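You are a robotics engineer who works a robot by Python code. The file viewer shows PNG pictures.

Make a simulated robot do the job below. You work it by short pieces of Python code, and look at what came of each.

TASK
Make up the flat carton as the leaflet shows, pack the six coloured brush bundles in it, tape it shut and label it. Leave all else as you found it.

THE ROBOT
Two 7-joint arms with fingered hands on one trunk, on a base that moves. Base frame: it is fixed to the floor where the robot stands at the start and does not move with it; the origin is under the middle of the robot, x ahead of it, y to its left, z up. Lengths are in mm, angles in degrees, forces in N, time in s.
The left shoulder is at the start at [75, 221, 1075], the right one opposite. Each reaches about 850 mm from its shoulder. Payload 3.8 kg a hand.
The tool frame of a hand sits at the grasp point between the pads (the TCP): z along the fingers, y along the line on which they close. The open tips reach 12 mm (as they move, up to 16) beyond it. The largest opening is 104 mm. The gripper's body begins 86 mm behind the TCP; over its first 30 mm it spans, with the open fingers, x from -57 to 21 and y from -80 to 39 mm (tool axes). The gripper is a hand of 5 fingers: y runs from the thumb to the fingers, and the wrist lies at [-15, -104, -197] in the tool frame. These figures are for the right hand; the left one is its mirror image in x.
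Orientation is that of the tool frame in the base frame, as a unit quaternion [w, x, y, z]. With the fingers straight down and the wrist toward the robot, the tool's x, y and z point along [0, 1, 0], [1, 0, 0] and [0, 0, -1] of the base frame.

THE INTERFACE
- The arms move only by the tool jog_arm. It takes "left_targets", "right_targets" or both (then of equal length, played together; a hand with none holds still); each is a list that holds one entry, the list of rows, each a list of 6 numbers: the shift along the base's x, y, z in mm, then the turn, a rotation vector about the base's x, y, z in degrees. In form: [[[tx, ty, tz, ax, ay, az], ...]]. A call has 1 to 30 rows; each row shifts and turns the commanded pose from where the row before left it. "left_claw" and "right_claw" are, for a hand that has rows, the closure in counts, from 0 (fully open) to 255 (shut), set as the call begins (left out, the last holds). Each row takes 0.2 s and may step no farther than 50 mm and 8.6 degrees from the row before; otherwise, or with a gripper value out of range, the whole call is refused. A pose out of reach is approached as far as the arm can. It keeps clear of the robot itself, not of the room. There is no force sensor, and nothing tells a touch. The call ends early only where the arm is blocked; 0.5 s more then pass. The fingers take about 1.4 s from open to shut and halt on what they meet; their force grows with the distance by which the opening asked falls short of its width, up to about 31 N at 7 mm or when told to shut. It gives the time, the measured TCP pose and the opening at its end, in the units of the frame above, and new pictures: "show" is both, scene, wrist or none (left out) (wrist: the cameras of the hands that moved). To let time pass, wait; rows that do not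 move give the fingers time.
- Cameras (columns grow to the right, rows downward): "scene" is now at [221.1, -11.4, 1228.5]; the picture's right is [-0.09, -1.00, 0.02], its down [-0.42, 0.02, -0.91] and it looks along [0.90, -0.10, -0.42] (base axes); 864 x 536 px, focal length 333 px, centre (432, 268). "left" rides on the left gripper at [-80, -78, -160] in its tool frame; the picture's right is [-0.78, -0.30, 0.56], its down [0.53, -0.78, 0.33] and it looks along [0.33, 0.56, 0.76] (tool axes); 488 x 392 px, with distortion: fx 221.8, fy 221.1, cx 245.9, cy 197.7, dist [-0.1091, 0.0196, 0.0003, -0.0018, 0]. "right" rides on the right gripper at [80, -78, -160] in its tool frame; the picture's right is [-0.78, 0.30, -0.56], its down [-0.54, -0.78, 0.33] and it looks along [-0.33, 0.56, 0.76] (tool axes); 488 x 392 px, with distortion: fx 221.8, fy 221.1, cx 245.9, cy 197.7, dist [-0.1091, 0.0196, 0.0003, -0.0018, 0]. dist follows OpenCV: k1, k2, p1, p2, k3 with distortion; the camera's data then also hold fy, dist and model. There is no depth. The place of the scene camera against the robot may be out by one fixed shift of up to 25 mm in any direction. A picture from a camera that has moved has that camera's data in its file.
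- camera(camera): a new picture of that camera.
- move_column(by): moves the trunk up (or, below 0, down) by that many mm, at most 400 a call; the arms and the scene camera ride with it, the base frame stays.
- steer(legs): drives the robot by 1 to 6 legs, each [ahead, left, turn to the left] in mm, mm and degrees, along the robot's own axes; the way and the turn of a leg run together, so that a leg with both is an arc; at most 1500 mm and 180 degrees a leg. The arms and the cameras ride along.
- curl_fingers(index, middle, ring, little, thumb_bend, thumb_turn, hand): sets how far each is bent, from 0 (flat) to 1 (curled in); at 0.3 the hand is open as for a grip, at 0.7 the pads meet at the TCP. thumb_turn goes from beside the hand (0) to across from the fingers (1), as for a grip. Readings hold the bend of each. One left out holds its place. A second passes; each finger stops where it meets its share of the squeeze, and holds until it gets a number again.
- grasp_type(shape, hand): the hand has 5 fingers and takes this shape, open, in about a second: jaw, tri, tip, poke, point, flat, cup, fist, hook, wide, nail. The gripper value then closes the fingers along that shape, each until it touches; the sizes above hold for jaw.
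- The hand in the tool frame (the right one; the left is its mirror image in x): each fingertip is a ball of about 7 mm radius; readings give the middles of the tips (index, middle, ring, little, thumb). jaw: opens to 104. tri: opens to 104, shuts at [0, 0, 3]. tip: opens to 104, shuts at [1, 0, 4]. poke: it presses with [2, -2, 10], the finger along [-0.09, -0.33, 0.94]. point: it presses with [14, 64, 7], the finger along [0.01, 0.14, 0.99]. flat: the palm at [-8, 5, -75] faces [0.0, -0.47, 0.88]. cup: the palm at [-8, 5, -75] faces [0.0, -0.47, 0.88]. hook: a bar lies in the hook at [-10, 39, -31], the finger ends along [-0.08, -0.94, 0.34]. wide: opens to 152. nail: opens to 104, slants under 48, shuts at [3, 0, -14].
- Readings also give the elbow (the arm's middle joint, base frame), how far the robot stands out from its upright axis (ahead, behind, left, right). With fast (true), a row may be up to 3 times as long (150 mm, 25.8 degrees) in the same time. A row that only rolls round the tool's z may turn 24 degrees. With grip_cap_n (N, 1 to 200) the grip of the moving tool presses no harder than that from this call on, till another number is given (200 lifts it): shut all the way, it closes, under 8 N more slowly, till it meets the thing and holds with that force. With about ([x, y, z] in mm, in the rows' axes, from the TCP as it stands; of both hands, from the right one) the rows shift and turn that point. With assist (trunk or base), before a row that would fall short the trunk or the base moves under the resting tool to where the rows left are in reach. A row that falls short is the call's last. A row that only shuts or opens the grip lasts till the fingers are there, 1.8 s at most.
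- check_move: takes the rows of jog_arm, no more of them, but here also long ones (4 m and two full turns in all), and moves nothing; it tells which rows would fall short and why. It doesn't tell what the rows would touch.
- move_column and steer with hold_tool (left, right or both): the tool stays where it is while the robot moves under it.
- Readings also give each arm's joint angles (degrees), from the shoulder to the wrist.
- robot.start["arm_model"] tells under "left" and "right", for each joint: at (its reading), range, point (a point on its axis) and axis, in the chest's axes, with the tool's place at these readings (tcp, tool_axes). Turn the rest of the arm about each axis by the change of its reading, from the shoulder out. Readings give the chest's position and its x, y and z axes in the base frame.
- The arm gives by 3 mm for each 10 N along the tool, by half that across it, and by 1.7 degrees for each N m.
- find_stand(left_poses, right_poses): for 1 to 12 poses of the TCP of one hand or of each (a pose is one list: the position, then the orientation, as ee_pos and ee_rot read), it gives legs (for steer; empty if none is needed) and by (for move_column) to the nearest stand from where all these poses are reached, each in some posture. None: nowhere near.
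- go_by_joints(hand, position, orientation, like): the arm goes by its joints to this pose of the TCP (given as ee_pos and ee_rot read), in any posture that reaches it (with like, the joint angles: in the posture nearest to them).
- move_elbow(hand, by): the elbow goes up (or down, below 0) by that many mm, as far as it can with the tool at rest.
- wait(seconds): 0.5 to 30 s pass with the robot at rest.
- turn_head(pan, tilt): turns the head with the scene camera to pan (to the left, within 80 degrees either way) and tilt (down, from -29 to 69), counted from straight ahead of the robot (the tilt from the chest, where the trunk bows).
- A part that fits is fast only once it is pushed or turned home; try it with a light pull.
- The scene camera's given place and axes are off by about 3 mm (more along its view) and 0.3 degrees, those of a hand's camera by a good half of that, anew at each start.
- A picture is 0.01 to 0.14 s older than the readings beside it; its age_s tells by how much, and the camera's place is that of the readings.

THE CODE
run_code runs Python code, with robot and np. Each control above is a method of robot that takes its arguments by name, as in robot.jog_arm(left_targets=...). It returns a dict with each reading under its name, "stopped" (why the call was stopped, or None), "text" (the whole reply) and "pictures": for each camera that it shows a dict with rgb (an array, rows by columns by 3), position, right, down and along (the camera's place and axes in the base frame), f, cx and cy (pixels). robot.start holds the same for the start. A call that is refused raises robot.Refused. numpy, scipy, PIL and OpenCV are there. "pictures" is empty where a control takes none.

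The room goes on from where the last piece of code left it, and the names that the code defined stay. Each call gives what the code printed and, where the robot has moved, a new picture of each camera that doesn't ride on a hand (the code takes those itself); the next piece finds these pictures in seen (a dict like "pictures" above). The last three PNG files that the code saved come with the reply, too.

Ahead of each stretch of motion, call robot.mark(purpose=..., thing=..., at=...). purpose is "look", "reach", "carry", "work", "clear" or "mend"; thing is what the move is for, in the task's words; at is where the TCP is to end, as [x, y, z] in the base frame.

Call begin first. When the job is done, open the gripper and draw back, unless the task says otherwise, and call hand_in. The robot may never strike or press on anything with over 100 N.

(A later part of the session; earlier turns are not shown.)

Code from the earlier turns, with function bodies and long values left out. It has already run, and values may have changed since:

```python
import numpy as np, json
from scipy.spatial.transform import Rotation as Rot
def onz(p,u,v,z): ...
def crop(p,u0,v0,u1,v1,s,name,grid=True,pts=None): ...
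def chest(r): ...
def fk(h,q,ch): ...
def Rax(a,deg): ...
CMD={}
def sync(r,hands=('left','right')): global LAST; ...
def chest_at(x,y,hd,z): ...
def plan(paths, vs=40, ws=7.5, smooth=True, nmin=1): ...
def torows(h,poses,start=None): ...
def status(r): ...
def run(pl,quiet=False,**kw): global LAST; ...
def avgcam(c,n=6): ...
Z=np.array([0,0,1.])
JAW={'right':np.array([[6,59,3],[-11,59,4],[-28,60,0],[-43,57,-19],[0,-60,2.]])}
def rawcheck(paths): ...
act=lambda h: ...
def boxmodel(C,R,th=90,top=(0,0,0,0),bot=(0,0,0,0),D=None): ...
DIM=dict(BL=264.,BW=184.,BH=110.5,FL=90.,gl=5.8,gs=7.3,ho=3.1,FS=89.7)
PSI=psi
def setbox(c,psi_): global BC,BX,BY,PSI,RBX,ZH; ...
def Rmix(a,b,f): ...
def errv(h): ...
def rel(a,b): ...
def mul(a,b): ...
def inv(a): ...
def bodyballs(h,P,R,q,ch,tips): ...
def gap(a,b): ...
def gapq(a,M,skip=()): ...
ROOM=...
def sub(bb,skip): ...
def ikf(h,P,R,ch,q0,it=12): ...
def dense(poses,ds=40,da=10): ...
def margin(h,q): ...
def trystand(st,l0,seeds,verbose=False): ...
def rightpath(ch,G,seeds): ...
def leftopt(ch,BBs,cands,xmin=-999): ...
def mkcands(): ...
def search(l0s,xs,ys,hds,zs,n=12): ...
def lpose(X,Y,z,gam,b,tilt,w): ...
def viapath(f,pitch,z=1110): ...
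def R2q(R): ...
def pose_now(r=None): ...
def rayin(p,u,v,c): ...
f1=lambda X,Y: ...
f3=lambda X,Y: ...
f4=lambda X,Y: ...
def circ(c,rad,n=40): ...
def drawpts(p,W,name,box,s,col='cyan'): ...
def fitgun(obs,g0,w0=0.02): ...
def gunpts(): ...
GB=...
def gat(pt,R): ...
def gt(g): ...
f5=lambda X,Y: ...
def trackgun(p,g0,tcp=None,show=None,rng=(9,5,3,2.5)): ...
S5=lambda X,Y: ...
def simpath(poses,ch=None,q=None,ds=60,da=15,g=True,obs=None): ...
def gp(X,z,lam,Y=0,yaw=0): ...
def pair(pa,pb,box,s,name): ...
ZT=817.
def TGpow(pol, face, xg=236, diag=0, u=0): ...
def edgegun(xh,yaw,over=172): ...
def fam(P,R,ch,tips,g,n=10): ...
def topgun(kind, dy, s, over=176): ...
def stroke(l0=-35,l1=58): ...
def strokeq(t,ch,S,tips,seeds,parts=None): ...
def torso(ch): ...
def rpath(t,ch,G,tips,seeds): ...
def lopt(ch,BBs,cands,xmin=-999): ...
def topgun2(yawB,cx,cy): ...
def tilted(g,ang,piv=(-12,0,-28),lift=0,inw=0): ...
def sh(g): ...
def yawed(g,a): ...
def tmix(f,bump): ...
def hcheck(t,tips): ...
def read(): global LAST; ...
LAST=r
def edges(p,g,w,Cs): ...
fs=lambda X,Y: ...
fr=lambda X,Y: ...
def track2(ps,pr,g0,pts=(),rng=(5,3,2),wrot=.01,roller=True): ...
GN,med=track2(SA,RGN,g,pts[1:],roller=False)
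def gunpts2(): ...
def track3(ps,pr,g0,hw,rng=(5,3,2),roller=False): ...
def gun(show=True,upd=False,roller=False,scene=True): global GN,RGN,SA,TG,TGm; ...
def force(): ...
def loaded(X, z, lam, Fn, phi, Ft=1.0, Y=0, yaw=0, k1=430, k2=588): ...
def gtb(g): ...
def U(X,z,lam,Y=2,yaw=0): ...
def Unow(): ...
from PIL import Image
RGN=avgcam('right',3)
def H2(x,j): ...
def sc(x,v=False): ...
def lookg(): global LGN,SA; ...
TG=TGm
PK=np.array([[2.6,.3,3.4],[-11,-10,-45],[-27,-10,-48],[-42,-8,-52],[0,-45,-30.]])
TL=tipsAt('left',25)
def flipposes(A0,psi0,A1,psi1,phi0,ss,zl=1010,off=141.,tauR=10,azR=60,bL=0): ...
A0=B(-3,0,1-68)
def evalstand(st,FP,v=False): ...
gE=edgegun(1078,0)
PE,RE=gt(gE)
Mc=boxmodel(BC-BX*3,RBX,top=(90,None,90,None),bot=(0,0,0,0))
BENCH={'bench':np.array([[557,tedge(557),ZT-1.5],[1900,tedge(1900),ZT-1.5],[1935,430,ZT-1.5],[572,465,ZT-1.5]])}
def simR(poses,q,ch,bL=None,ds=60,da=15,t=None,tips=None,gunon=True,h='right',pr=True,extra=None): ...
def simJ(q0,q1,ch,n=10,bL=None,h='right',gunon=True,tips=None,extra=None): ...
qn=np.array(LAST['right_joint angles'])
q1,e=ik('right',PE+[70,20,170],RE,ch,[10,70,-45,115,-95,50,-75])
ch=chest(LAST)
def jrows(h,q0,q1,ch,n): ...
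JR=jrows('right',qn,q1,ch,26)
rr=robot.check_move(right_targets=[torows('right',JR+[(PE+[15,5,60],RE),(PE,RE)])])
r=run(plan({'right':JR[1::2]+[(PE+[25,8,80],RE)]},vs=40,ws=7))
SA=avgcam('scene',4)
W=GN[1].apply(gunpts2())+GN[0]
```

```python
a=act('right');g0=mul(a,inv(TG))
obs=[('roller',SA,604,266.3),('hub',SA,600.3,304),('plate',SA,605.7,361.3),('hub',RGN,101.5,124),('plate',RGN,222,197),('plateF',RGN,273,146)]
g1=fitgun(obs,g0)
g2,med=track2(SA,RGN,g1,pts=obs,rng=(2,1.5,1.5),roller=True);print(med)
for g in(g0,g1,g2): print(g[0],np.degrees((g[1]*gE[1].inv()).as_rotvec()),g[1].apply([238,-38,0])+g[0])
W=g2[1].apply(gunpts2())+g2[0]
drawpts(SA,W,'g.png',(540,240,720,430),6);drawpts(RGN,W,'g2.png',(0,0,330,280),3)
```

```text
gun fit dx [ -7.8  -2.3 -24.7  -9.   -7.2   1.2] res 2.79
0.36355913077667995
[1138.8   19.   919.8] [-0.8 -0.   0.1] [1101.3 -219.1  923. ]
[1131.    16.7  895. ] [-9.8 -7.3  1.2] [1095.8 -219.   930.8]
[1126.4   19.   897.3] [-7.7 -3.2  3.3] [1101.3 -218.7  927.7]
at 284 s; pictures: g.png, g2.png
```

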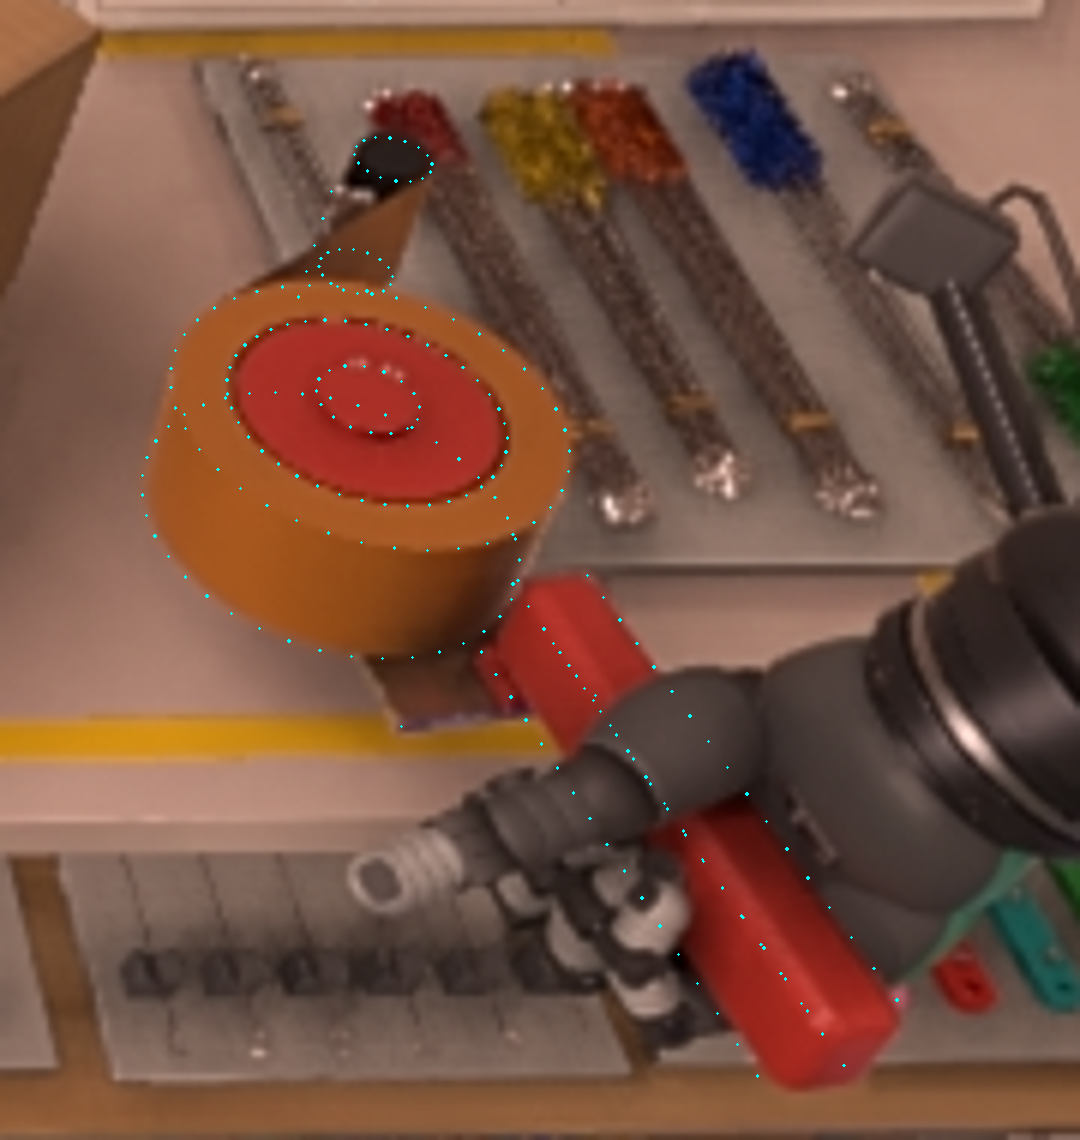

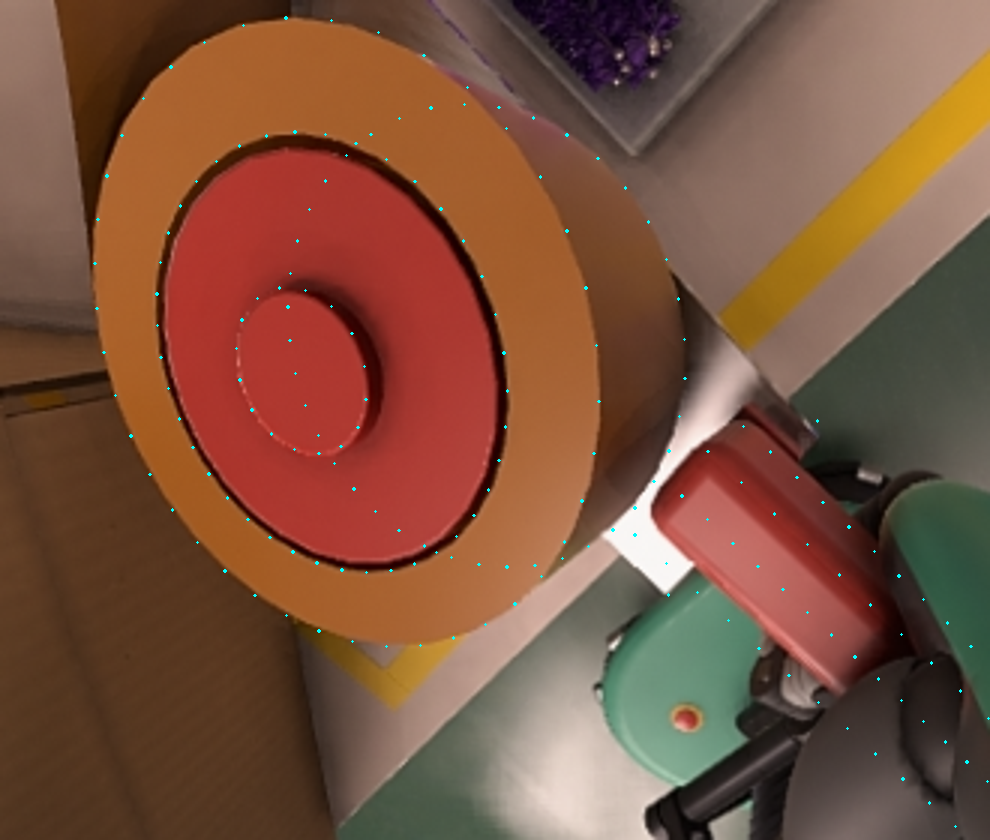

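```python
TG=rel(g2,a);TGm=TG;HT=a[1].inv().apply(g2[1].apply([238,-38,0])+g2[0]-a[0])
bias=errv('right').copy();Rbias=a[1]*CMD['right'][1].inv();e0=bias.copy();er0=Rbias
gE=edgegun(1074,0)
path=[gtb((gE[0]+[3,1,28],gE[1])),gtb((gE[0]+[0,0,6],gE[1])),gtb((gE[0]+[0,0,-2],gE[1]))]
simR(path,np.array(LAST['right_joint angles']),chest(LAST))
robot.mark(purpose='carry',thing='tape gun',at=path[-1][0].tolist())
r=run(plan({'right':path},vs=[20,11,3],ws=3));force()
SA=avgcam('scene',4);RGN=avgcam('right',3);a=act('right')
g3,med=track2(SA,RGN,mul(a,inv(TG)),rng=(4,3,2,1.5),roller=True);print(med,g3[0],np.degrees((g3[1]*gE[1].inv()).as_rotvec()))
W=g3[1].apply(gunpts2())+g3[0]
drawpts(SA,W,'g.png',(510,240,690,430),6);drawpts(RGN,W,'g2.png',(0,0,400,300),2.5)
```

```text
[1016. -204.  842.] [ 12  76 -54 108 -97  32 -79] 0.1 (44, 'roll', 'b0') (9, 'roller', 'tray')  262 
[1013. -205.  820.] [ 12  73 -55 105 -98  31 -80] 0.0 (43, 'roll', 'b0') (9, 'roller', 'tray')  259 
[1013. -205.  812.] [ 12  72 -56 104 -98  31 -81] 0.2 (43, 'roll', 'b0') (2, 'plate', 'bench')  258 
t 285.8 stopped: None
  left [ 721.  -21. 1041.] err [-0.5  0.6  7.9] [ 0.1 -0.2 -0.1] w 29.1 bend [0.6, 0.59, 0.59, 0.59, 0.59, 1.0] q [ 53  36 -50  73 -66  66 145] elb [ 410. -297. 1159.]
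  right [1013.2 -207.2  811.2] err [ 0.2 -1.7 -0.5] [ 0.4 -0.4  0.2] w 65.5 bend [1.0, 0.99, 0.98, 0.95, 0.35, 1.0] q [ 12  72 -55 104 -99  31 -81] elb [1262. -496. 1187.]
 give: lin(B) [-0.7 -1.   2.6] rot(B) [ 0.7 -1.   0.1] -> Nm [ 0.4 -0.6  0. ]
0.26135813187755735 [1114.    11.   853.5] [ 2.1  0.4 -0.6]
at 286 s; pictures: scene, g.png, g2.png
```

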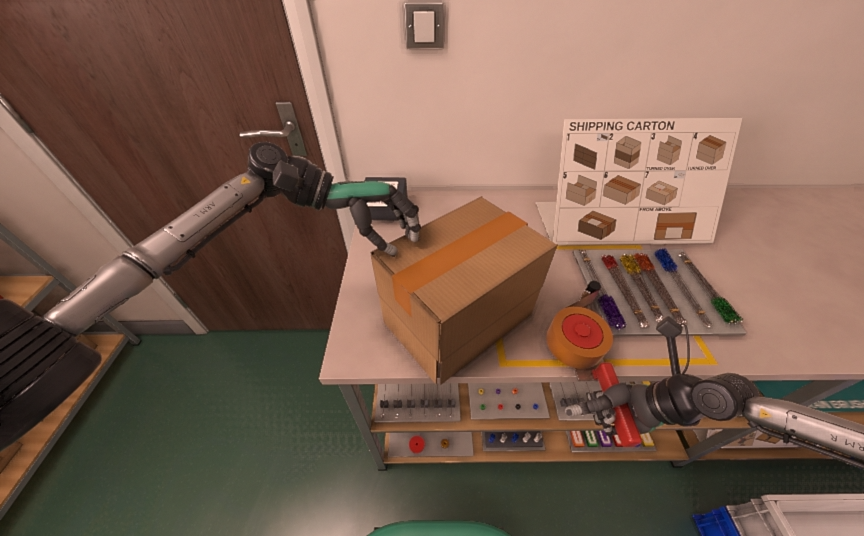

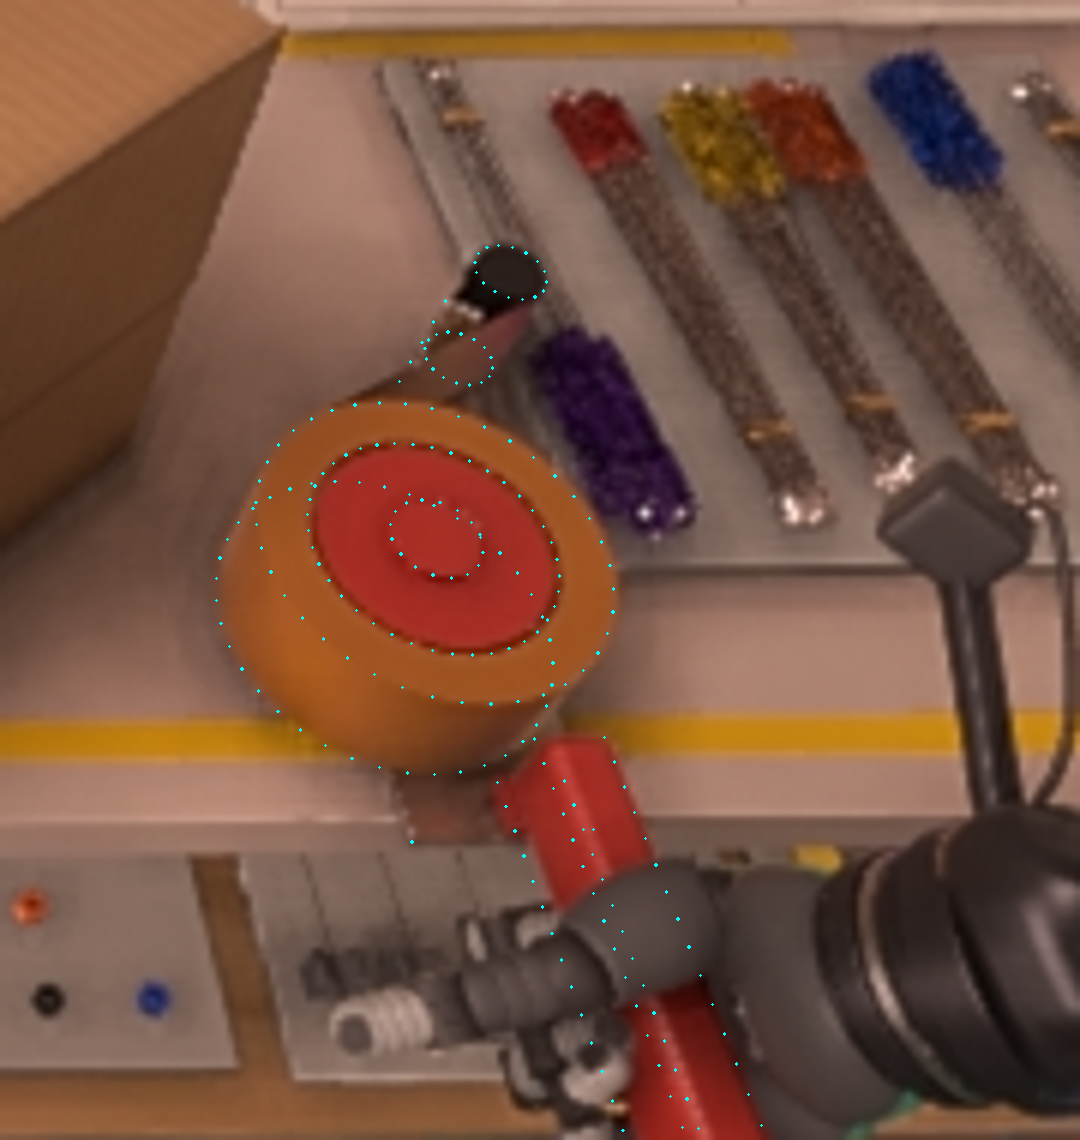

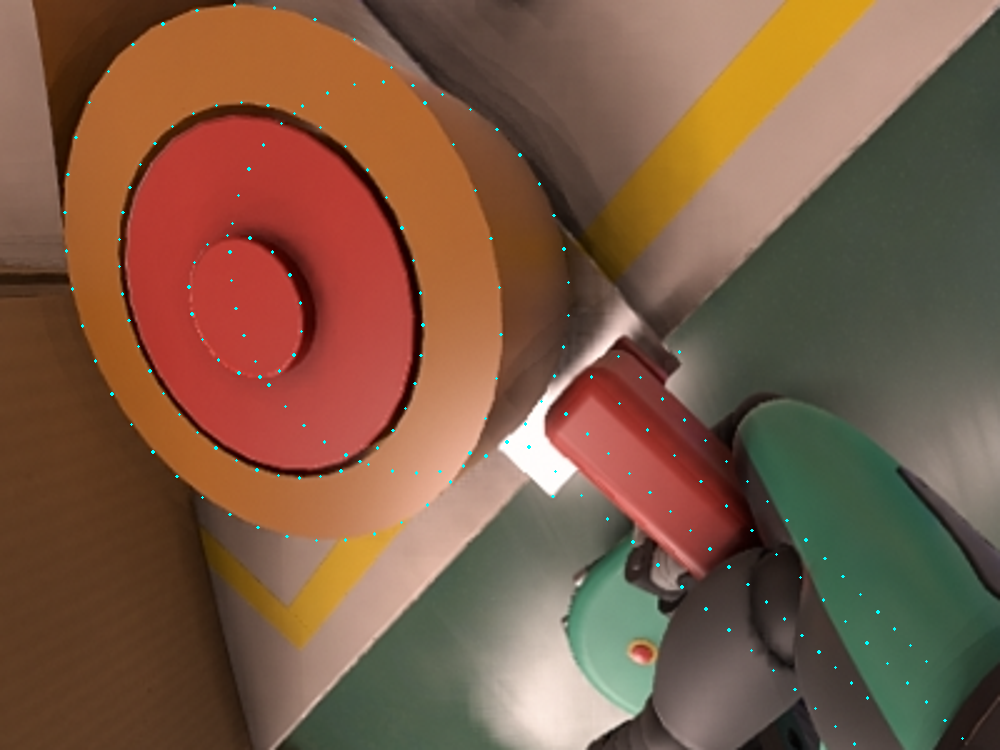

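```python
GP=(np.array([1113,11,846.]),gE[1]);GPB=(GP[1].apply(GB[0])+GP[0],GB[1],GB[2])
def boxat(A,psi,rot,zb=68):
    R=Rax(Z,psi)*Rax([1,0,0],-rot)   # carton in its present bottom-up frame
    return boxmodel(A+R.apply([0,0,zb-DIM['BH']/2-1]),R,top=(90,None,90,None),bot=(0,0,0,0))
def showflip(st,FP,seedL,seedR):
    ch_=chest_at(*st);q={'left':np.array(seedL,float),'right':np.array(seedR,float)}
    for f in FP:
        M=boxat(*f[2:]);pts=np.vstack([np.array([Q[0]+(Q[1]-Q[0])*s+(Q[3]-Q[0])*t for s in np.linspace(0,1,7) for t in(0,.5,1)]) for Q in M.values()])
        s_='rot %3d low %.0f gun %d|'%(f[4],pts[:,2].min()-ZT,gap((pts,np.zeros(len(pts)),['b']*len(pts)),GPB)[0])
        for h,i,T in(('left',0,TL),('right',1,PK)):
            q[h],e=ikf(h,*f[i],ch_,q[h],30);bb=bodyballs(h,*f[i],q[h],ch_,T)
            s_+=' %s %.0f %s %s t%d g%d|'%(q[h].round().astype(int),e,gapq(bb,{**ROOM,**BENCH})[:2],gapq(sub(bb,['f0','f1','f2','th'] if i==0 else['f0']),M)[:2],gap(sub(bb,['upper']),torso(ch_))[0],gap(bb,GPB)[0])
        print(s_)
ss=np.linspace(0,1,19)
FP=flipposes(A0,PSI,np.array([810,0,886.]),20,-65,ss,zl=1005,azR=45)
showflip((880,-450,105,1296),FP,[3,33,-40,77,7,70,49],[45,35,-45,40,-59,91,-145])
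```

```text
rot   0 low -1 gun 46| [  1  33 -40  79   9  67  51] 0 (46, 'cuff') (16, 'f3') t157 g276| [  42   34  -41   40  -56   89 -159] 0 (53, 'cuff') (41, 'f3') t224 g97|
rot   0 low 20 gun 46| [  0  36 -39  85  10  64  51] 0 (59, 'wrist') (16, 'f3') t157 g282| [  41   37  -40   47  -55   87 -155] 0 (68, 'cuff') (41, 'f3') t232 g110|
rot   6 low 30 gun 33| [ -2  39 -38  91  13  57  55] 0 (76, 'wrist') (16, 'f3') t159 g291| [  39   41  -39   54  -54   85 -151] 0 (87, 'cuff') (41, 'f3') t239 g122|
rot  18 low 22 gun 33| [ -4  41 -37  97  19  49  61] 0 (94, 'wrist') (16, 'f3') t155 g294| [  37   42  -38   57  -54   83 -149] 0 (93, 'cuff') (41, 'f3') t242 g122|
rot  30 low 18 gun 52| [ -6  43 -37 101  25  41  67] 0 (105, 'cuff') (16, 'f3') t159 g298| [  36   43  -38   60  -53   82 -149] 0 (96, 'cuff') (41, 'f3') t243 g121|
rot  42 low 20 gun 61| [ -7  46 -36 106  30  33  72] 0 (117, 'cuff') (16, 'f3') t161 g302| [  35   44  -37   62  -53   80 -148] 0 (100, 'cuff') (41, 'f3') t245 g120|
rot  54 low 30 gun 59| [ -8  49 -35 110  36  24  78] 0 (124, 'palm') (16, 'f3') t162 g307| [  33   45  -37   64  -52   78 -147] 0 (103, 'cuff') (41, 'f3') t246 g119|
rot  66 low 46 gun 51| [ -8  51 -33 114  43  14  84] 0 (128, 'f3') (16, 'f3') t166 g312| [  32   46  -36   66  -52   77 -146] 0 (107, 'cuff') (41, 'th') t248 g118|
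rot  78 low 69 gun 34| [ -7  54 -32 117  49   5  90] 0 (127, 'f3') (16, 'f3') t173 g318| [  31   47  -35   68  -51   75 -146] 0 (110, 'cuff') (41, 'th') t249 g117|
rot  90 low 96 gun 46| [ -3  58 -34 119  56  -3  97] 0 (125, 'f3') (16, 'f3') t186 g325| [  29   48  -35   70  -51   73 -145] 0 (114, 'cuff') (41, 'th') t251 g116|
rot 101 low 73 gun 63| [  8  63 -43 118  68  -7 100] 0 (114, 'f3') (16, 'f3') t204 g320| [  28   48  -35   70  -51   72 -146] 0 (110, 'cuff') (41, 'th') t249 g107|
rot 113 low 55 gun 74| [ 20  65 -53 116  87 -13  96] 0 (105, 'f3') (16, 'f3') t223 g316| [  27   47  -35   70  -51   70 -147] 0 (100, 'f3') (41, 'th') t246 g96|
rot 125 low 42 gun 77| [ 23  64 -53 112  97 -23  96] 0 (94, 'f2') (16, 'f3') t238 g313| [  26   47  -34   69  -51   69 -148] 0 (90, 'f3') (41, 'th') t243 g86|
rot 137 low 34 gun 80| [ 27  61 -54 106 103 -34  99] 0 (85, 'f2') (16, 'f3') t250 g311| [  25   47  -34   69  -51   68 -149] 0 (80, 'f3') (41, 'th') t240 g76|
rot 149 low 30 gun 72| [ 31  57 -54 100 108 -45 103] 0 (75, 'f1') (16, 'f3') t257 g310| [  23   46  -34   69  -50   67 -150] 0 (70, 'f3') (41, 'th') t237 g67|
rot 161 low 31 gun 68| [ 34  53 -56  92 112 -56 107] 0 (67, 'f1') (16, 'f3') t259 g310| [  22   45  -34   68  -50   66 -151] 0 (60, 'f3') (41, 'th') t234 g57|
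rot 173 low 29 gun 54| [ 37  48 -57  83 116 -65 111] 0 (54, 'f1') (16, 'f3') t253 g307| [  23   43  -34   64  -51   66 -153] 0 (42, 'f3') (41, 'th') t226 g45|
rot 180 low 19 gun 47| [ 38  44 -59  75 118 -69 112] 0 (36, 'f0') (16, 'f3') t242 g304| [  24   41  -35   59  -51   67 -156] 0 (22, 'f3') (41, 'th') t217 g29|
rot 180 low -1 gun 48| [ 38  42 -59  71 118 -69 109] 0 (15, 'f0') (16, 'f3') t233 g303| [  25   38  -35   53  -51   69 -160] 0 (2, 'f3') (41, 'th') t207 g16|
at 286 s; pictures: none, as the robot has not moved
```

```python
print(robot.start.get('stands out'))
Image.fromarray(RGN['rgb']).crop((200,180,340,340)).resize((980,1120),Image.LANCZOS).save('r.png')
for uv in[(231,238),(228,252),(232,268),(243,284),(253,290),(245,217)]:
    print(uv,[ (Rax(Z,-88.1).apply(onz(RGN,*uv,z)-[771.4,-532.5,0]))[:2].round() for z in(50,150,220)])
for uv in[(372,534),(400,524),(440,521),(480,524),(508,534)]:
    print(uv,[ (Rax(Z,-88.1).apply(onz(SA,*uv,z)-[771.4,-532.5,0]))[:2].round() for z in(50,150,220)])
for st in[(900,-450,106,1270),(910,-455,108,1250)]:
  for azR,tauR in((70,5),(80,10)):
    print(st,azR,tauR)
    FP=flipposes(A0,PSI,np.array([810,0,886.]),20,-65,np.linspace(0,1,7),zl=1005,azR=azR,tauR=tauR)
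    showflip(st,FP,[3,33,-40,77,7,70,49],[45,35,-45,40,-59,91,-145])
```

```text
[505.0, 316.0, 495.0, 481.0]
(231, 238) [array([171., 283.]), array([193., 216.]), array([209., 169.])]
(228, 252) [array([124., 358.]), array([151., 283.]), array([171., 231.])]
(232, 268) [array([ 41., 418.]), array([ 77., 336.]), array([103., 279.])]
(243, 284) [array([-72., 448.]), array([-23., 363.]), array([ 11., 304.])]
(253, 290) [array([-135.,  432.]), array([-80., 349.]), array([-41., 291.])]
(245, 217) [array([206., 143.]), array([224.,  91.]), array([237.,  55.])]
(372, 534) [array([216., 210.]), array([207., 196.]), array([201., 186.])]
(400, 524) [array([241., 122.]), array([231., 114.]), array([224., 109.])]
(440, 521) [array([249.,  -8.]), array([238.,  -6.]), array([230.,  -5.])]
(480, 524) [array([ 241., -138.]), array([ 230., -127.]), array([ 223., -119.])]
(508, 534) [array([ 215., -226.]), array([ 206., -208.]), array([ 200., -195.])]
(900, -450, 106, 1270) 70 5
rot   0 low -1 gun 46| [  1  38 -38  86  10  64  53] 0 (46, 'cuff') (16, 'f3') t171 g276| [  44   44  -46   60  -61   85 -124] 0 (73, 'cuff') (38, 'th') t256 g94|
rot  18 low 22 gun 33| [ -4  45 -35 102  20  47  63] 0 (94, 'wrist') (16, 'f3') t162 g294| [  43   50  -44   71  -59   83 -116] 0 (100, 'cam') (38, 'th') t269 g118|
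rot  54 low 30 gun 59| [ -8  53 -31 115  38  22  80] 0 (124, 'palm') (16, 'f3') t176 g307| [  40   52  -43   76  -58   78 -114] 0 (108, 'cam') (38, 'th') t272 g117|
rot  90 low 96 gun 46| [  1  65 -33 122  60  -2  99] 0 (125, 'f3') (16, 'f3') t206 g325| [  37   55  -41   81  -57   74 -111] 0 (118, 'cam') (38, 'th') t275 g116|
rot 125 low 42 gun 77| [ 37  70 -64 114 108 -21  92] 0 (94, 'f2') (16, 'f3') t261 g313| [  33   55  -42   81  -57   68 -113] 0 (105, 'f3') (38, 'th') t271 g90|
rot 161 low 31 gun 68| [ 46  58 -66  94 120 -54 106] 0 (67, 'f1') (16, 'f3') t283 g310| [  29   55  -42   81  -57   63 -114] 0 (75, 'f3') (38, 'th') t267 g65|
rot 180 low -1 gun 48| [ 47  47 -69  75 126 -68 108] 0 (15, 'f0') (16, 'f3') t263 g303| [  28   49  -43   71  -58   64 -122] 0 (17, 'f3') (38, 'th') t248 g32|
(900, -450, 106, 1270) 80 10
rot   0 low -1 gun 46| [  1  38 -38  86  10  64  53] 0 (46, 'cuff') (16, 'f3') t171 g276| [  48   39  -49   50  -60   94 -119] 0 (53, 'cam') (41, 'f3') t249 g91|
rot  18 low 22 gun 33| [ -4  45 -35 102  20  47  63] 0 (94, 'wrist') (16, 'f3') t162 g294| [  47   45  -46   63  -57   91 -111] 0 (76, 'cam') (41, 'f3') t264 g117|
rot  54 low 30 gun 59| [ -8  53 -31 115  38  22  80] 0 (124, 'palm') (16, 'f3') t176 g307| [  43   49  -45   68  -56   87 -108] 0 (83, 'cam') (41, 'f3') t267 g116|
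rot  90 low 96 gun 46| [  1  65 -33 122  60  -2  99] 0 (125, 'f3') (16, 'f3') t206 g325| [  40   52  -43   74  -55   82 -105] 0 (92, 'cam') (41, 'f3') t270 g116|
rot 125 low 42 gun 77| [ 37  70 -64 114 108 -21  92] 0 (94, 'f2') (16, 'f3') t261 g313| [  36   52  -43   74  -55   77 -107] 0 (85, 'cam') (41, 'th') t266 g89|
rot 161 low 31 gun 68| [ 46  58 -66  94 120 -54 106] 0 (67, 'f1') (16, 'f3') t283 g310| [  32   51  -43   74  -55   72 -109] 0 (77, 'cam') (41, 'th') t262 g63|
rot 180 low -1 gun 48| [ 47  47 -69  75 126 -68 108] 0 (15, 'f0') (16, 'f3') t263 g303| [  32   45  -45   63  -56   73 -117] 0 (19, 'f3') (41, 'th') t239 g33|
(910, -455, 108, 1250) 70 5
rot   0 low -1 gun 46| [  4  39 -38  89  10  62  55] 0 (46, 'cuff') (16, 'f3') t176 g276| [  43   48  -44   66  -60   84 -120] 0 (73, 'cuff') (38, 'th') t265 g94|
rot  18 low 22 gun 33| [ -1  47 -35 105  20  44  66] 0 (94, 'wrist') (16, 'f3') t173 g294| [  42   53  -41   76  -58   81 -113] 0 (100, 'cam') (38, 'th') t276 g118|
rot  54 low 30 gun 59| [ -4  55 -32 117  38  19  83] 0 (124, 'palm') (16, 'f3') t185 g307| [  39   56  -40   81  -57   77 -110] 0 (108, 'cam') (38, 'th') t279 g117|
rot  90 low 96 gun 46| [ 10  68 -39 124  61  -3 102] 0 (125, 'f3') (16, 'f3') t220 g325| [  36   59  -39   85  -56   72 -108] 0 (118, 'cam') (38, 'th') t282 g116|
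rot 125 low 42 gun 77| [ 50  71 -74 114 112 -22  91] 0 (94, 'f2') (16, 'f3') t275 g313| [  32   59  -39   86  -56   67 -110] 0 (105, 'f3') (38, 'th') t279 g90|
rot 161 low 31 gun 68| [ 57  59 -75  94 125 -54 105] 0 (67, 'f1') (16, 'f3') t292 g310| [  28   59  -39   87  -56   61 -111] 0 (75, 'f3') (38, 'th') t275 g65|
rot 180 low -1 gun 48| [ 56  48 -78  75 131 -67 108] 0 (15, 'f0') (16, 'f3') t273 g303| [  26   53  -41   78  -57   61 -119] 0 (17, 'f3') (38, 'th') t261 g32|
(910, -455, 108, 1250) 80 10
rot   0 low -1 gun 46| [  4  39 -38  89  10  62  55] 0 (46, 'cuff') (16, 'f3') t176 g276| [  47   44  -46   58  -58   92 -115] 0 (53, 'cam') (41, 'f3') t261 g91|
rot  18 low 22 gun 33| [ -1  47 -35 105  20  44  66] 0 (94, 'wrist') (16, 'f3') t173 g294| [  46   49  -44   68  -56   89 -107] 0 (76, 'cam') (41, 'f3') t272 g117|
rot  54 low 30 gun 59| [ -4  55 -32 117  38  19  83] 0 (124, 'palm') (16, 'f3') t185 g307| [  43   53  -43   74  -54   85 -105] 0 (83, 'cam') (41, 'f3') t275 g116|
rot  90 low 96 gun 46| [ 10  68 -39 124  61  -3 102] 0 (125, 'f3') (16, 'f3') t220 g325| [  40   55  -41   79  -53   80 -102] 0 (92, 'cam') (41, 'f3') t278 g116|
rot 125 low 42 gun 77| [ 50  71 -74 114 112 -22  91] 0 (94, 'f2') (16, 'f3') t275 g313| [  35   56  -41   80  -53   75 -104] 0 (85, 'cam') (41, 'th') t275 g89|
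rot 161 low 31 gun 68| [ 57  59 -75  94 125 -54 105] 0 (67, 'f1') (16, 'f3') t292 g310| [  31   55  -41   80  -53   70 -106] 0 (77, 'cam') (41, 'th') t270 g63|
rot 180 low -1 gun 48| [ 56  48 -78  75 131 -67 108] 0 (15, 'f0') (16, 'f3') t273 g303| [  31   49  -43   70  -54   70 -114] 0 (19, 'f3') (41, 'th') t254 g33|
at 286 s; pictures: r.png
```

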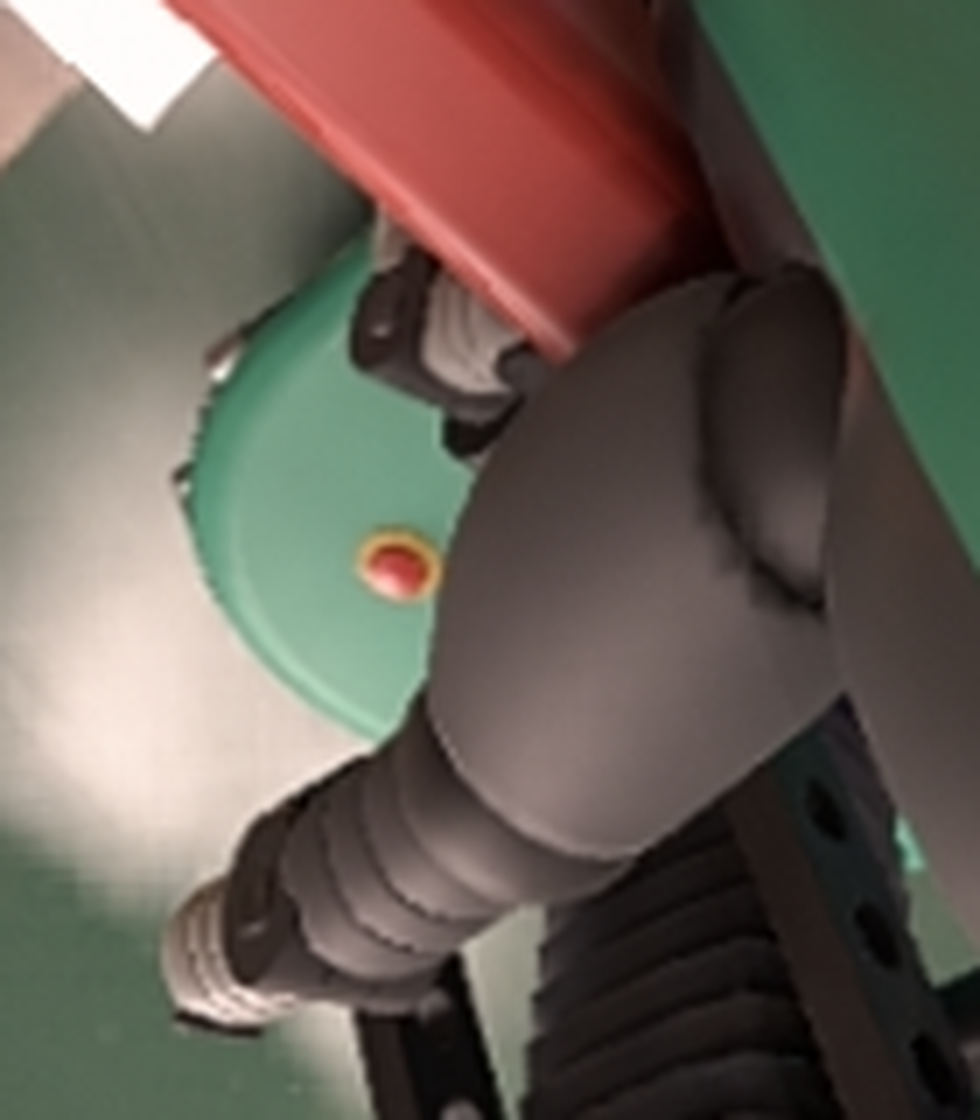

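```python
ST=(900,-452,106);cur=pose_now();ch=chest(LAST)
def ride(pose,a,b):
    Rz=Rax(Z,b[2]-a[2]);return Rz.apply(pose[0]-[a[0],a[1],0])+[b[0],b[1],0],Rz*pose[1]
FP=flipposes(A0,PSI,np.array([810,0,886.]),20,-65,np.linspace(0,1,19),zl=1005,azR=70,tauR=5)
preL=(FP[0][0][0]-BX*65,FP[0][0][1]);preR=(FP[0][1][0]+BX*85-BY*45+Z*40,FP[0][1][1])
rL=ride(preL,ST,cur);rR=ride(preR,ST,cur);print(rL[0],rR[0])
for s in np.linspace(0,1,5):
    st=np.array(cur)+(np.array(ST)-cur)*s;ch_=chest_at(*st,1297);o=''
    for h,p,T,q0 in(('left',rL,TL,[1,33,-40,79,9,67,51]),('right',rR,PK,[44,44,-46,60,-61,85,-124])):
        pp=ride(p,cur,st);q,e=ikf(h,*pp,ch_,q0,30);bb=bodyballs(h,*pp,q,ch_,T);o+=str((q.round().astype(int),round(e),gapq(bb,Mc)[:2],gapq(bb,{**ROOM,**BENCH}),gap(bb,GPB)[0]))
    print(o)
Pr,Rr=CMD['right'];Pl,Rl=CMD['left']
RP=[(Pr+[40,-2,20],Rr),(Pr+[80,-5,50],Rr),(Pr+[125,15,160],Rmix(Rr,rR[1],.4)),rR]
LP=[(Pl+Z*20,Rl),(Pl+Z*32-BX*35,Rmix(Rl,rL[1],.1)),(Pl+Z*10-BX*115-BY*25,Rmix(Rl,rL[1],.5)),rL]
simR([CMD['right']]+RP,np.array(LAST['right_joint angles']),ch,gunon=False,tips=JAW['right'],extra=GPB,ds=30)
simR([CMD['left']]+LP,np.array(LAST['left_joint angles']),ch,gunon=False,tips=TL,h='left',ds=30)
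print(rawcheck({'right':RP,'left':LP}))
```

```text
[ 640.3 -161.   953.5] [1072.6  -73.1  991.8]
(array([ -1,  41, -37,  78,  11,  74,  56]), 0, (87, 'f2'), (74, 'cuff', 'bench'), 357)(array([  47,   46,  -46,   45,  -60,   97, -134]), 0, (87, 'f0'), (84, 'f3', 'tray'), 75)
(array([ -1,  41, -37,  78,  11,  74,  56]), 0, (82, 'f2'), (72, 'cuff', 'bench'), 351)(array([  47,   46,  -46,   45,  -60,   97, -134]), 0, (65, 'f0'), (84, 'f3', 'tray'), 80)
(array([ -1,  41, -37,  78,  11,  74,  56]), 0, (76, 'f1'), (70, 'cuff', 'bench'), 345)(array([  47,   46,  -46,   45,  -60,   97, -134]), 0, (62, 'f0'), (84, 'f3', 'tray'), 69)
(array([ -1,  41, -37,  78,  11,  74,  56]), 0, (70, 'f1'), (70, 'cuff', 'bench'), 338)(array([  47,   46,  -46,   45,  -60,   97, -134]), 0, (74, 'f0'), (85, 'f3', 'tray'), 73)
(array([ -1,  41, -37,  78,  11,  74,  56]), 0, (65, 'f1'), (73, 'cuff', 'bench'), 331)(array([  47,   46,  -46,   45,  -60,   97, -134]), 0, (85, 'f0'), (75, 'cam', 'leaf'), 91)
[1013. -205.  812.] [ 12  72 -55 103 -98  31 -81] 0.0 (154, 'th', 'b0') (20, 'f0', 'bench')  258 (-19, 'palm', 'handle')
[1033. -206.  822.] [ 11  75 -54 104 -92  31 -86] 0.0 (167, 'th', 'b0') (20, 'f0', 'bench')  271 (-2, 'f0', 'handle')
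[1053. -207.  832.] [ 10  78 -53 103 -85  31 -92] 0.0 (179, 'th', 'b0') (18, 'f0', 'bench')  284 (17, 'f0', 'handle')
[1073. -209.  847.] [  9  82 -52 104 -79  31 -97] 0.0 (192, 'th', 'b0') (18, 'f0', 'bench')  298 (20, 'f0', 'plate')
[1093. -210.  862.] [   9   85  -51  104  -72   32 -103] 0.0 (205, 'th', 'b0') (19, 'f0', 'bench')  306 (23, 'f0', 'plate')
[1102. -206.  884.] [   9   87  -49  102  -62   36 -111] 0.0 (206, 'f0', 'b0') (20, 'f0', 'bench')  307 (24, 'f0', 'handle')
[1111. -202.  906.] [  10   88  -47  100  -55   41 -118] 0.0 (207, 'f0', 'b0') (34, 'f0', 'bench')  308 (29, 'f1', 'handle')
[1120. -198.  928.] [  11   89  -46   98  -50   47 -122] 0.0 (207, 'f0', 'b0') (52, 'f0', 'bench')  308 (40, 'f1', 'handle')
[1129. -194.  950.] [  12   89  -44   95  -47   53 -126] 0.0 (208, 'f0', 'b0') (71, 'f1', 'bench')  308 (55, 'f1', 'handle')
[1138. -190.  972.] [  14   89  -43   92  -45   60 -128] 0.0 (208, 'f0', 'w0') (89, 'f1', 'bench')  308 (74, 'f1', 'handle')
[1125. -167.  976.] [  18   79  -39   85  -51   69 -126] 0.0 (179, 'f0', 'w0') (83, 'f0', 'tray')  305 (60, 'f0', 'roll')
[1112. -144.  980.] [  25   70  -39   77  -55   78 -125] 0.0 (150, 'f0', 'w0') (70, 'f1', 'tray')  295 (50, 'f1', 'roll')
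[1099. -120.  984.] [  32   62  -39   68  -58   85 -126] 0.0 (121, 'f0', 'w0') (60, 'f1', 'tray')  283 (43, 'f2', 'roll')
[1086.  -97.  988.] [  39   53  -41   57  -61   92 -129] 0.1 (93, 'f0', 'w0') (61, 'f1', 'tray')  273 (44, 'f2', 'roll')
[1073.  -73.  992.] [  48   44  -43   42  -63   99 -134] 0.3 (66, 'f0', 'w0') (66, 'f2', 'tray')  263 (45, 'f3', 'roll')
[ 722.  -22. 1033.] [ 53  35 -51  72 -66  66 144] 0.1 (-8, 'th', 't2') (200, 'th', 'bench')  247 
[ 722.  -22. 1053.] [ 54  36 -50  74 -66  67 147] 0.0 (12, 'th', 't2') (220, 'th', 'bench')  253 
[ 707.  -32. 1059.] [ 50  40 -48  79 -63  64 146] 0.0 (18, 'th', 't2') (224, 'th', 'bench')  257 
[ 693.  -42. 1065.] [ 46  44 -45  84 -61  62 144] 0.0 (29, 'f2', 't2') (229, 'th', 'bench')  261 
[ 676.  -64. 1058.] [ 33  50 -37  91 -53  55 135] 0.1 (26, 'f2', 't2') (219, 'th', 'bench')  260 
[ 659.  -86. 1050.] [ 19  52 -29  96 -43  51 123] 0.2 (31, 'f2', 'w3') (209, 'th', 'bench')  256 
[ 642. -109. 1043.] [  5  51 -19  99 -33  50 110] 0.2 (49, 'f2', 'w3') (199, 'th', 'bench')  245 
[ 642. -122. 1021.] [ -3  44 -15  97 -28  53  99] 0.1 (53, 'f2', 'w3') (173, 'th', 'bench')  218 
[ 641. -135.  998.] [ -8  37 -12  92 -25  59  89] 0.1 (64, 'f2', 'w3') (136, 'cuff', 'bench')  190 
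[ 641. -148.  976.] [-10  29 -10  85 -22  66  81] 0.1 (75, 'f2', 'w3') (101, 'cuff', 'bench')  163 
[ 640. -161.  953.] [ -9  22  -9  77 -19  76  74] 0.1 (87, 'f2', 'w3') (74, 'cuff', 'bench')  129 
every row is in reach
at 286 s; pictures: scene
```

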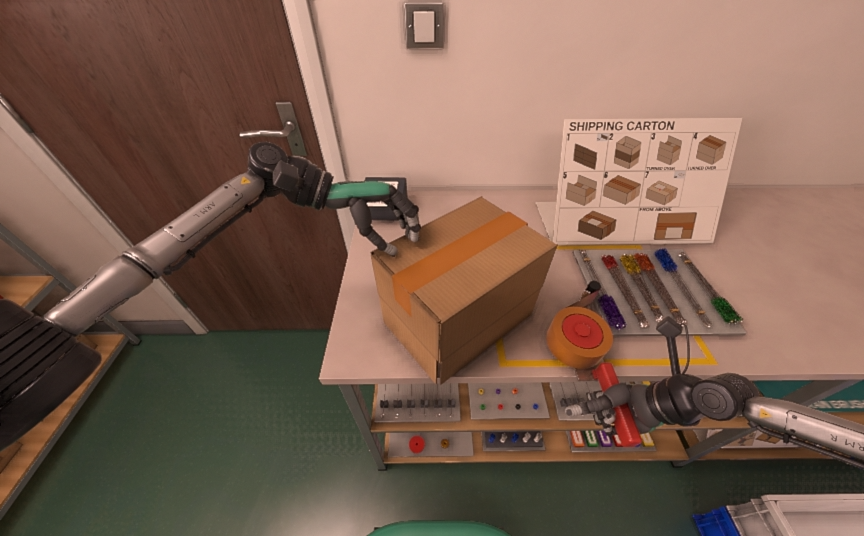

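```python
robot.mark(purpose='clear',thing='tape gun',at=rR[0].tolist())
r=run(plan({'right':[(Pr+[3,0,2],Rr)],'left':[LP[0]]},vs=40,nmin=7),right_claw=0)
SA=avgcam('scene',4);RGN=avgcam('right',3)
g3,med=track2(SA,RGN,GP,rng=(4,3,2,1.5),roller=True);print(med,g3[0],np.degrees((g3[1]*gE[1].inv()).as_rotvec()))
W=g3[1].apply(gunpts2())+g3[0]
drawpts(SA,W,'g.png',(510,260,710,470),5);drawpts(RGN,W,'g2.png',(0,0,400,300),2.5)
```

```text
t 287.7 stopped: None
  left [ 721.4  -22.7 1053.9] err [-0.1 -1.1  0.8] [ 0.1  0.1 -0.1] w 28.0 bend [0.6, 0.59, 0.59, 0.59, 0.59, 1.0] q [ 54  36 -50  74 -66  67 147] elb [ 402. -299. 1161.]
  right [1016.3 -205.4  813.1] err [ 0.3  0.1 -0.6] [ 0.1 -0.5  0.1] w 95.0 bend [0.32, 0.31, 0.3, 0.3, 0.34, 0.95] q [ 12  72 -55 104 -97  31 -82] elb [1264. -502. 1188.]
0.26672213098700026 [1112.4   13.   846.6] [-0.7  0.7 -0.1]
at 288 s; pictures: scene, g.png, g2.png
```

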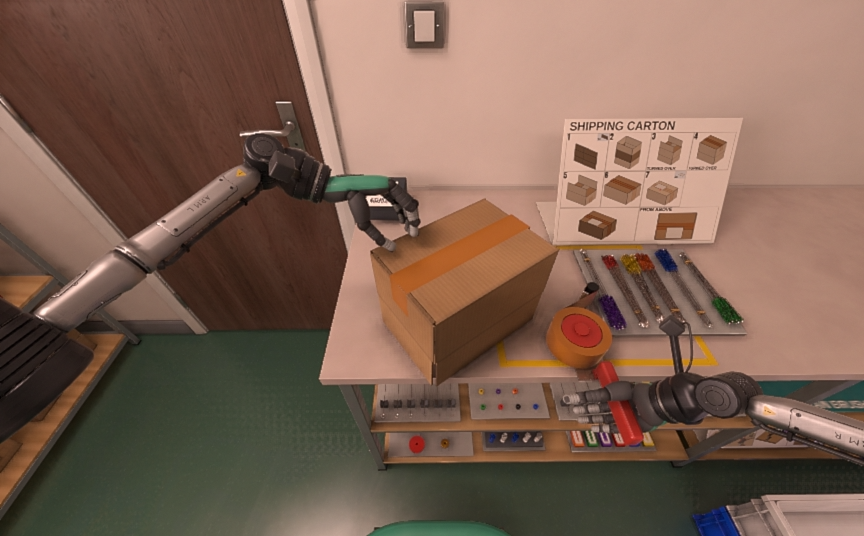

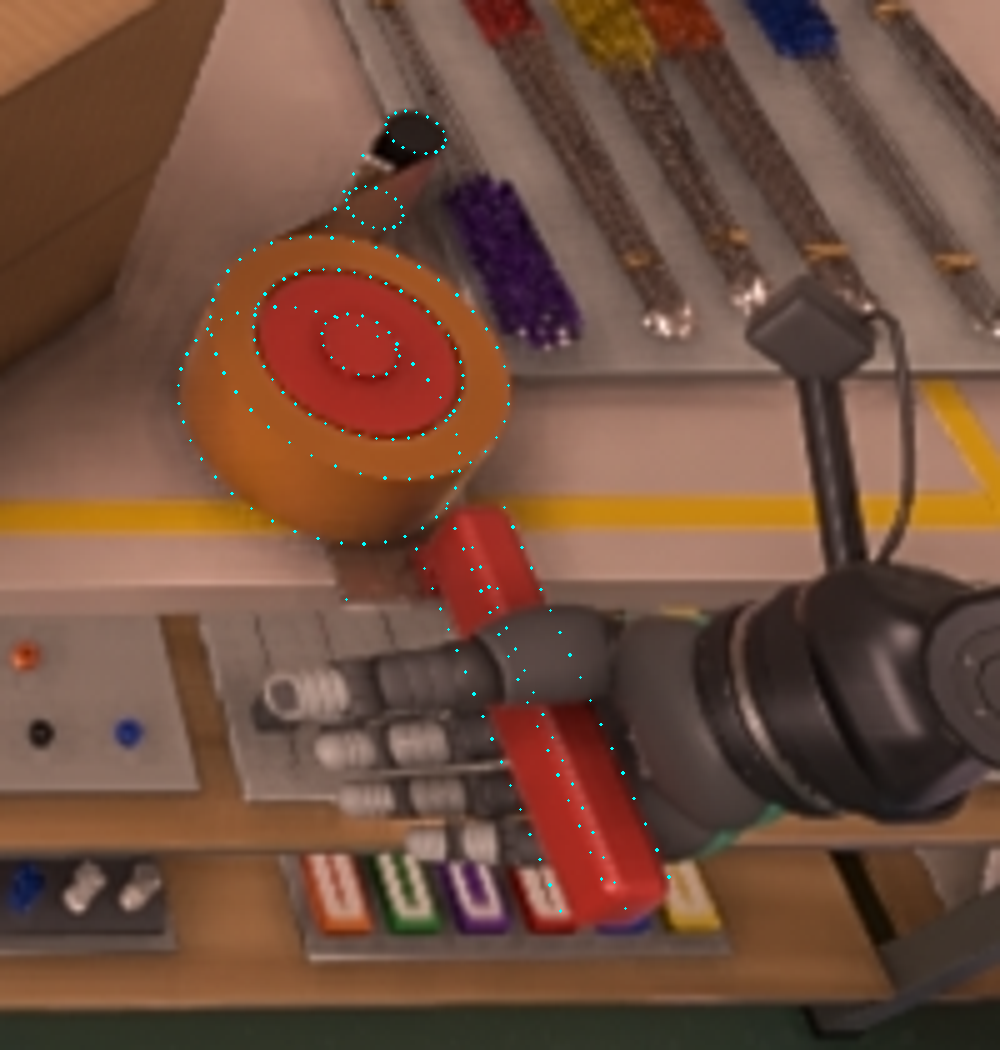

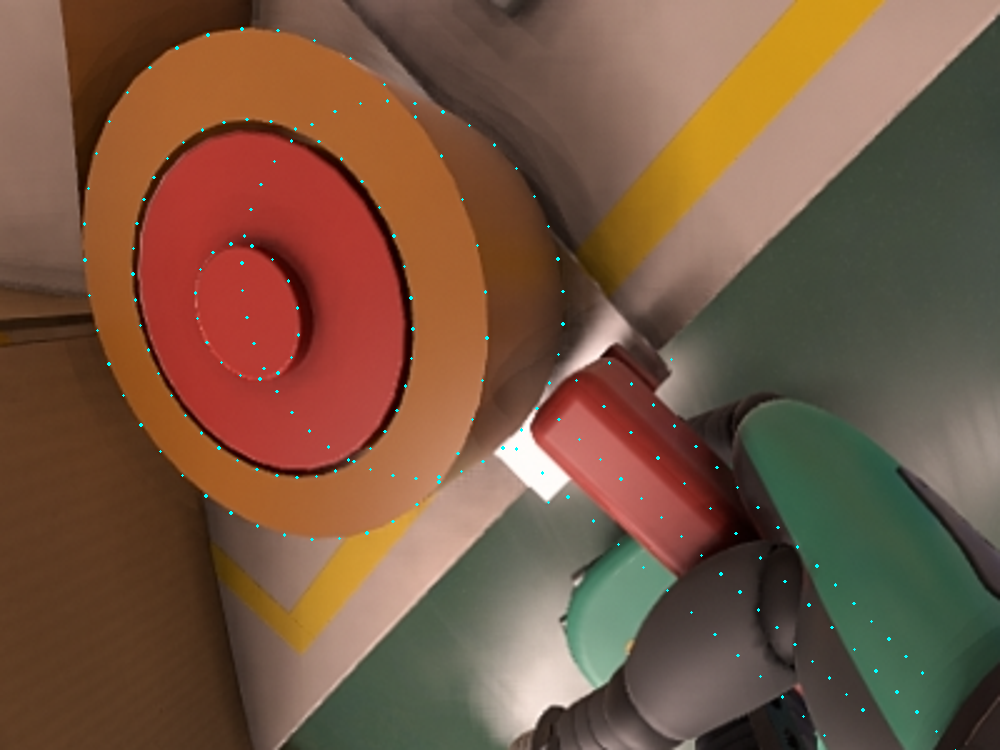

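```python
GP=(g3[0]*[1,1,0]+[0,0,846],gE[1]);GPB=(GP[1].apply(GB[0])+GP[0],GB[1],GB[2])
robot.mark(purpose='reach',thing='carton',at=rR[0].tolist())
r=run(plan({'right':RP,'left':[(Pl+Z*32-BX*30,Rmix(Rl,rL[1],.08)),(Pl+Z*28-BX*70-BY*8,Rmix(Rl,rL[1],.22)),(Pl+Z*2-BX*122-BY*32,Rmix(Rl,rL[1],.58)),rL]},vs=[18,25,38,38],ws=7),left_claw=167)
SA=avgcam('scene',6);crop(SA,350,180,580,390,6,'c.png');RGN=avgcam('right',3);LGN=avgcam('left',3)
Image.fromarray(RGN['rgb']).resize((976,784),Image.LANCZOS).save('r.png');Image.fromarray(LGN['rgb']).resize((976,784),Image.LANCZOS).save('l.png')
```

```text
t 291.7 stopped: None
  left [ 639.6 -162.4  954.7] err [-0.7 -1.4  1.2] [0.1 0.2 0.1] w 35.9 bend [0.56, 0.56, 0.56, 0.57, 0.56, 1.0] q [-10  20  -7  77 -22  76  76] elb [ 451. -533. 1021.]
  right [1074.4  -75.   992. ] err [ 1.8 -1.9  0.2] [ 0.1 -0.   0.1] w 97.6 bend [0.3, 0.3, 0.3, 0.3, 0.34, 0.97] q [  47   45  -44   43  -62   98 -134] elb [1190. -354. 1158.]
at 294 s; pictures: scene, c.png, r.png, l.png
```

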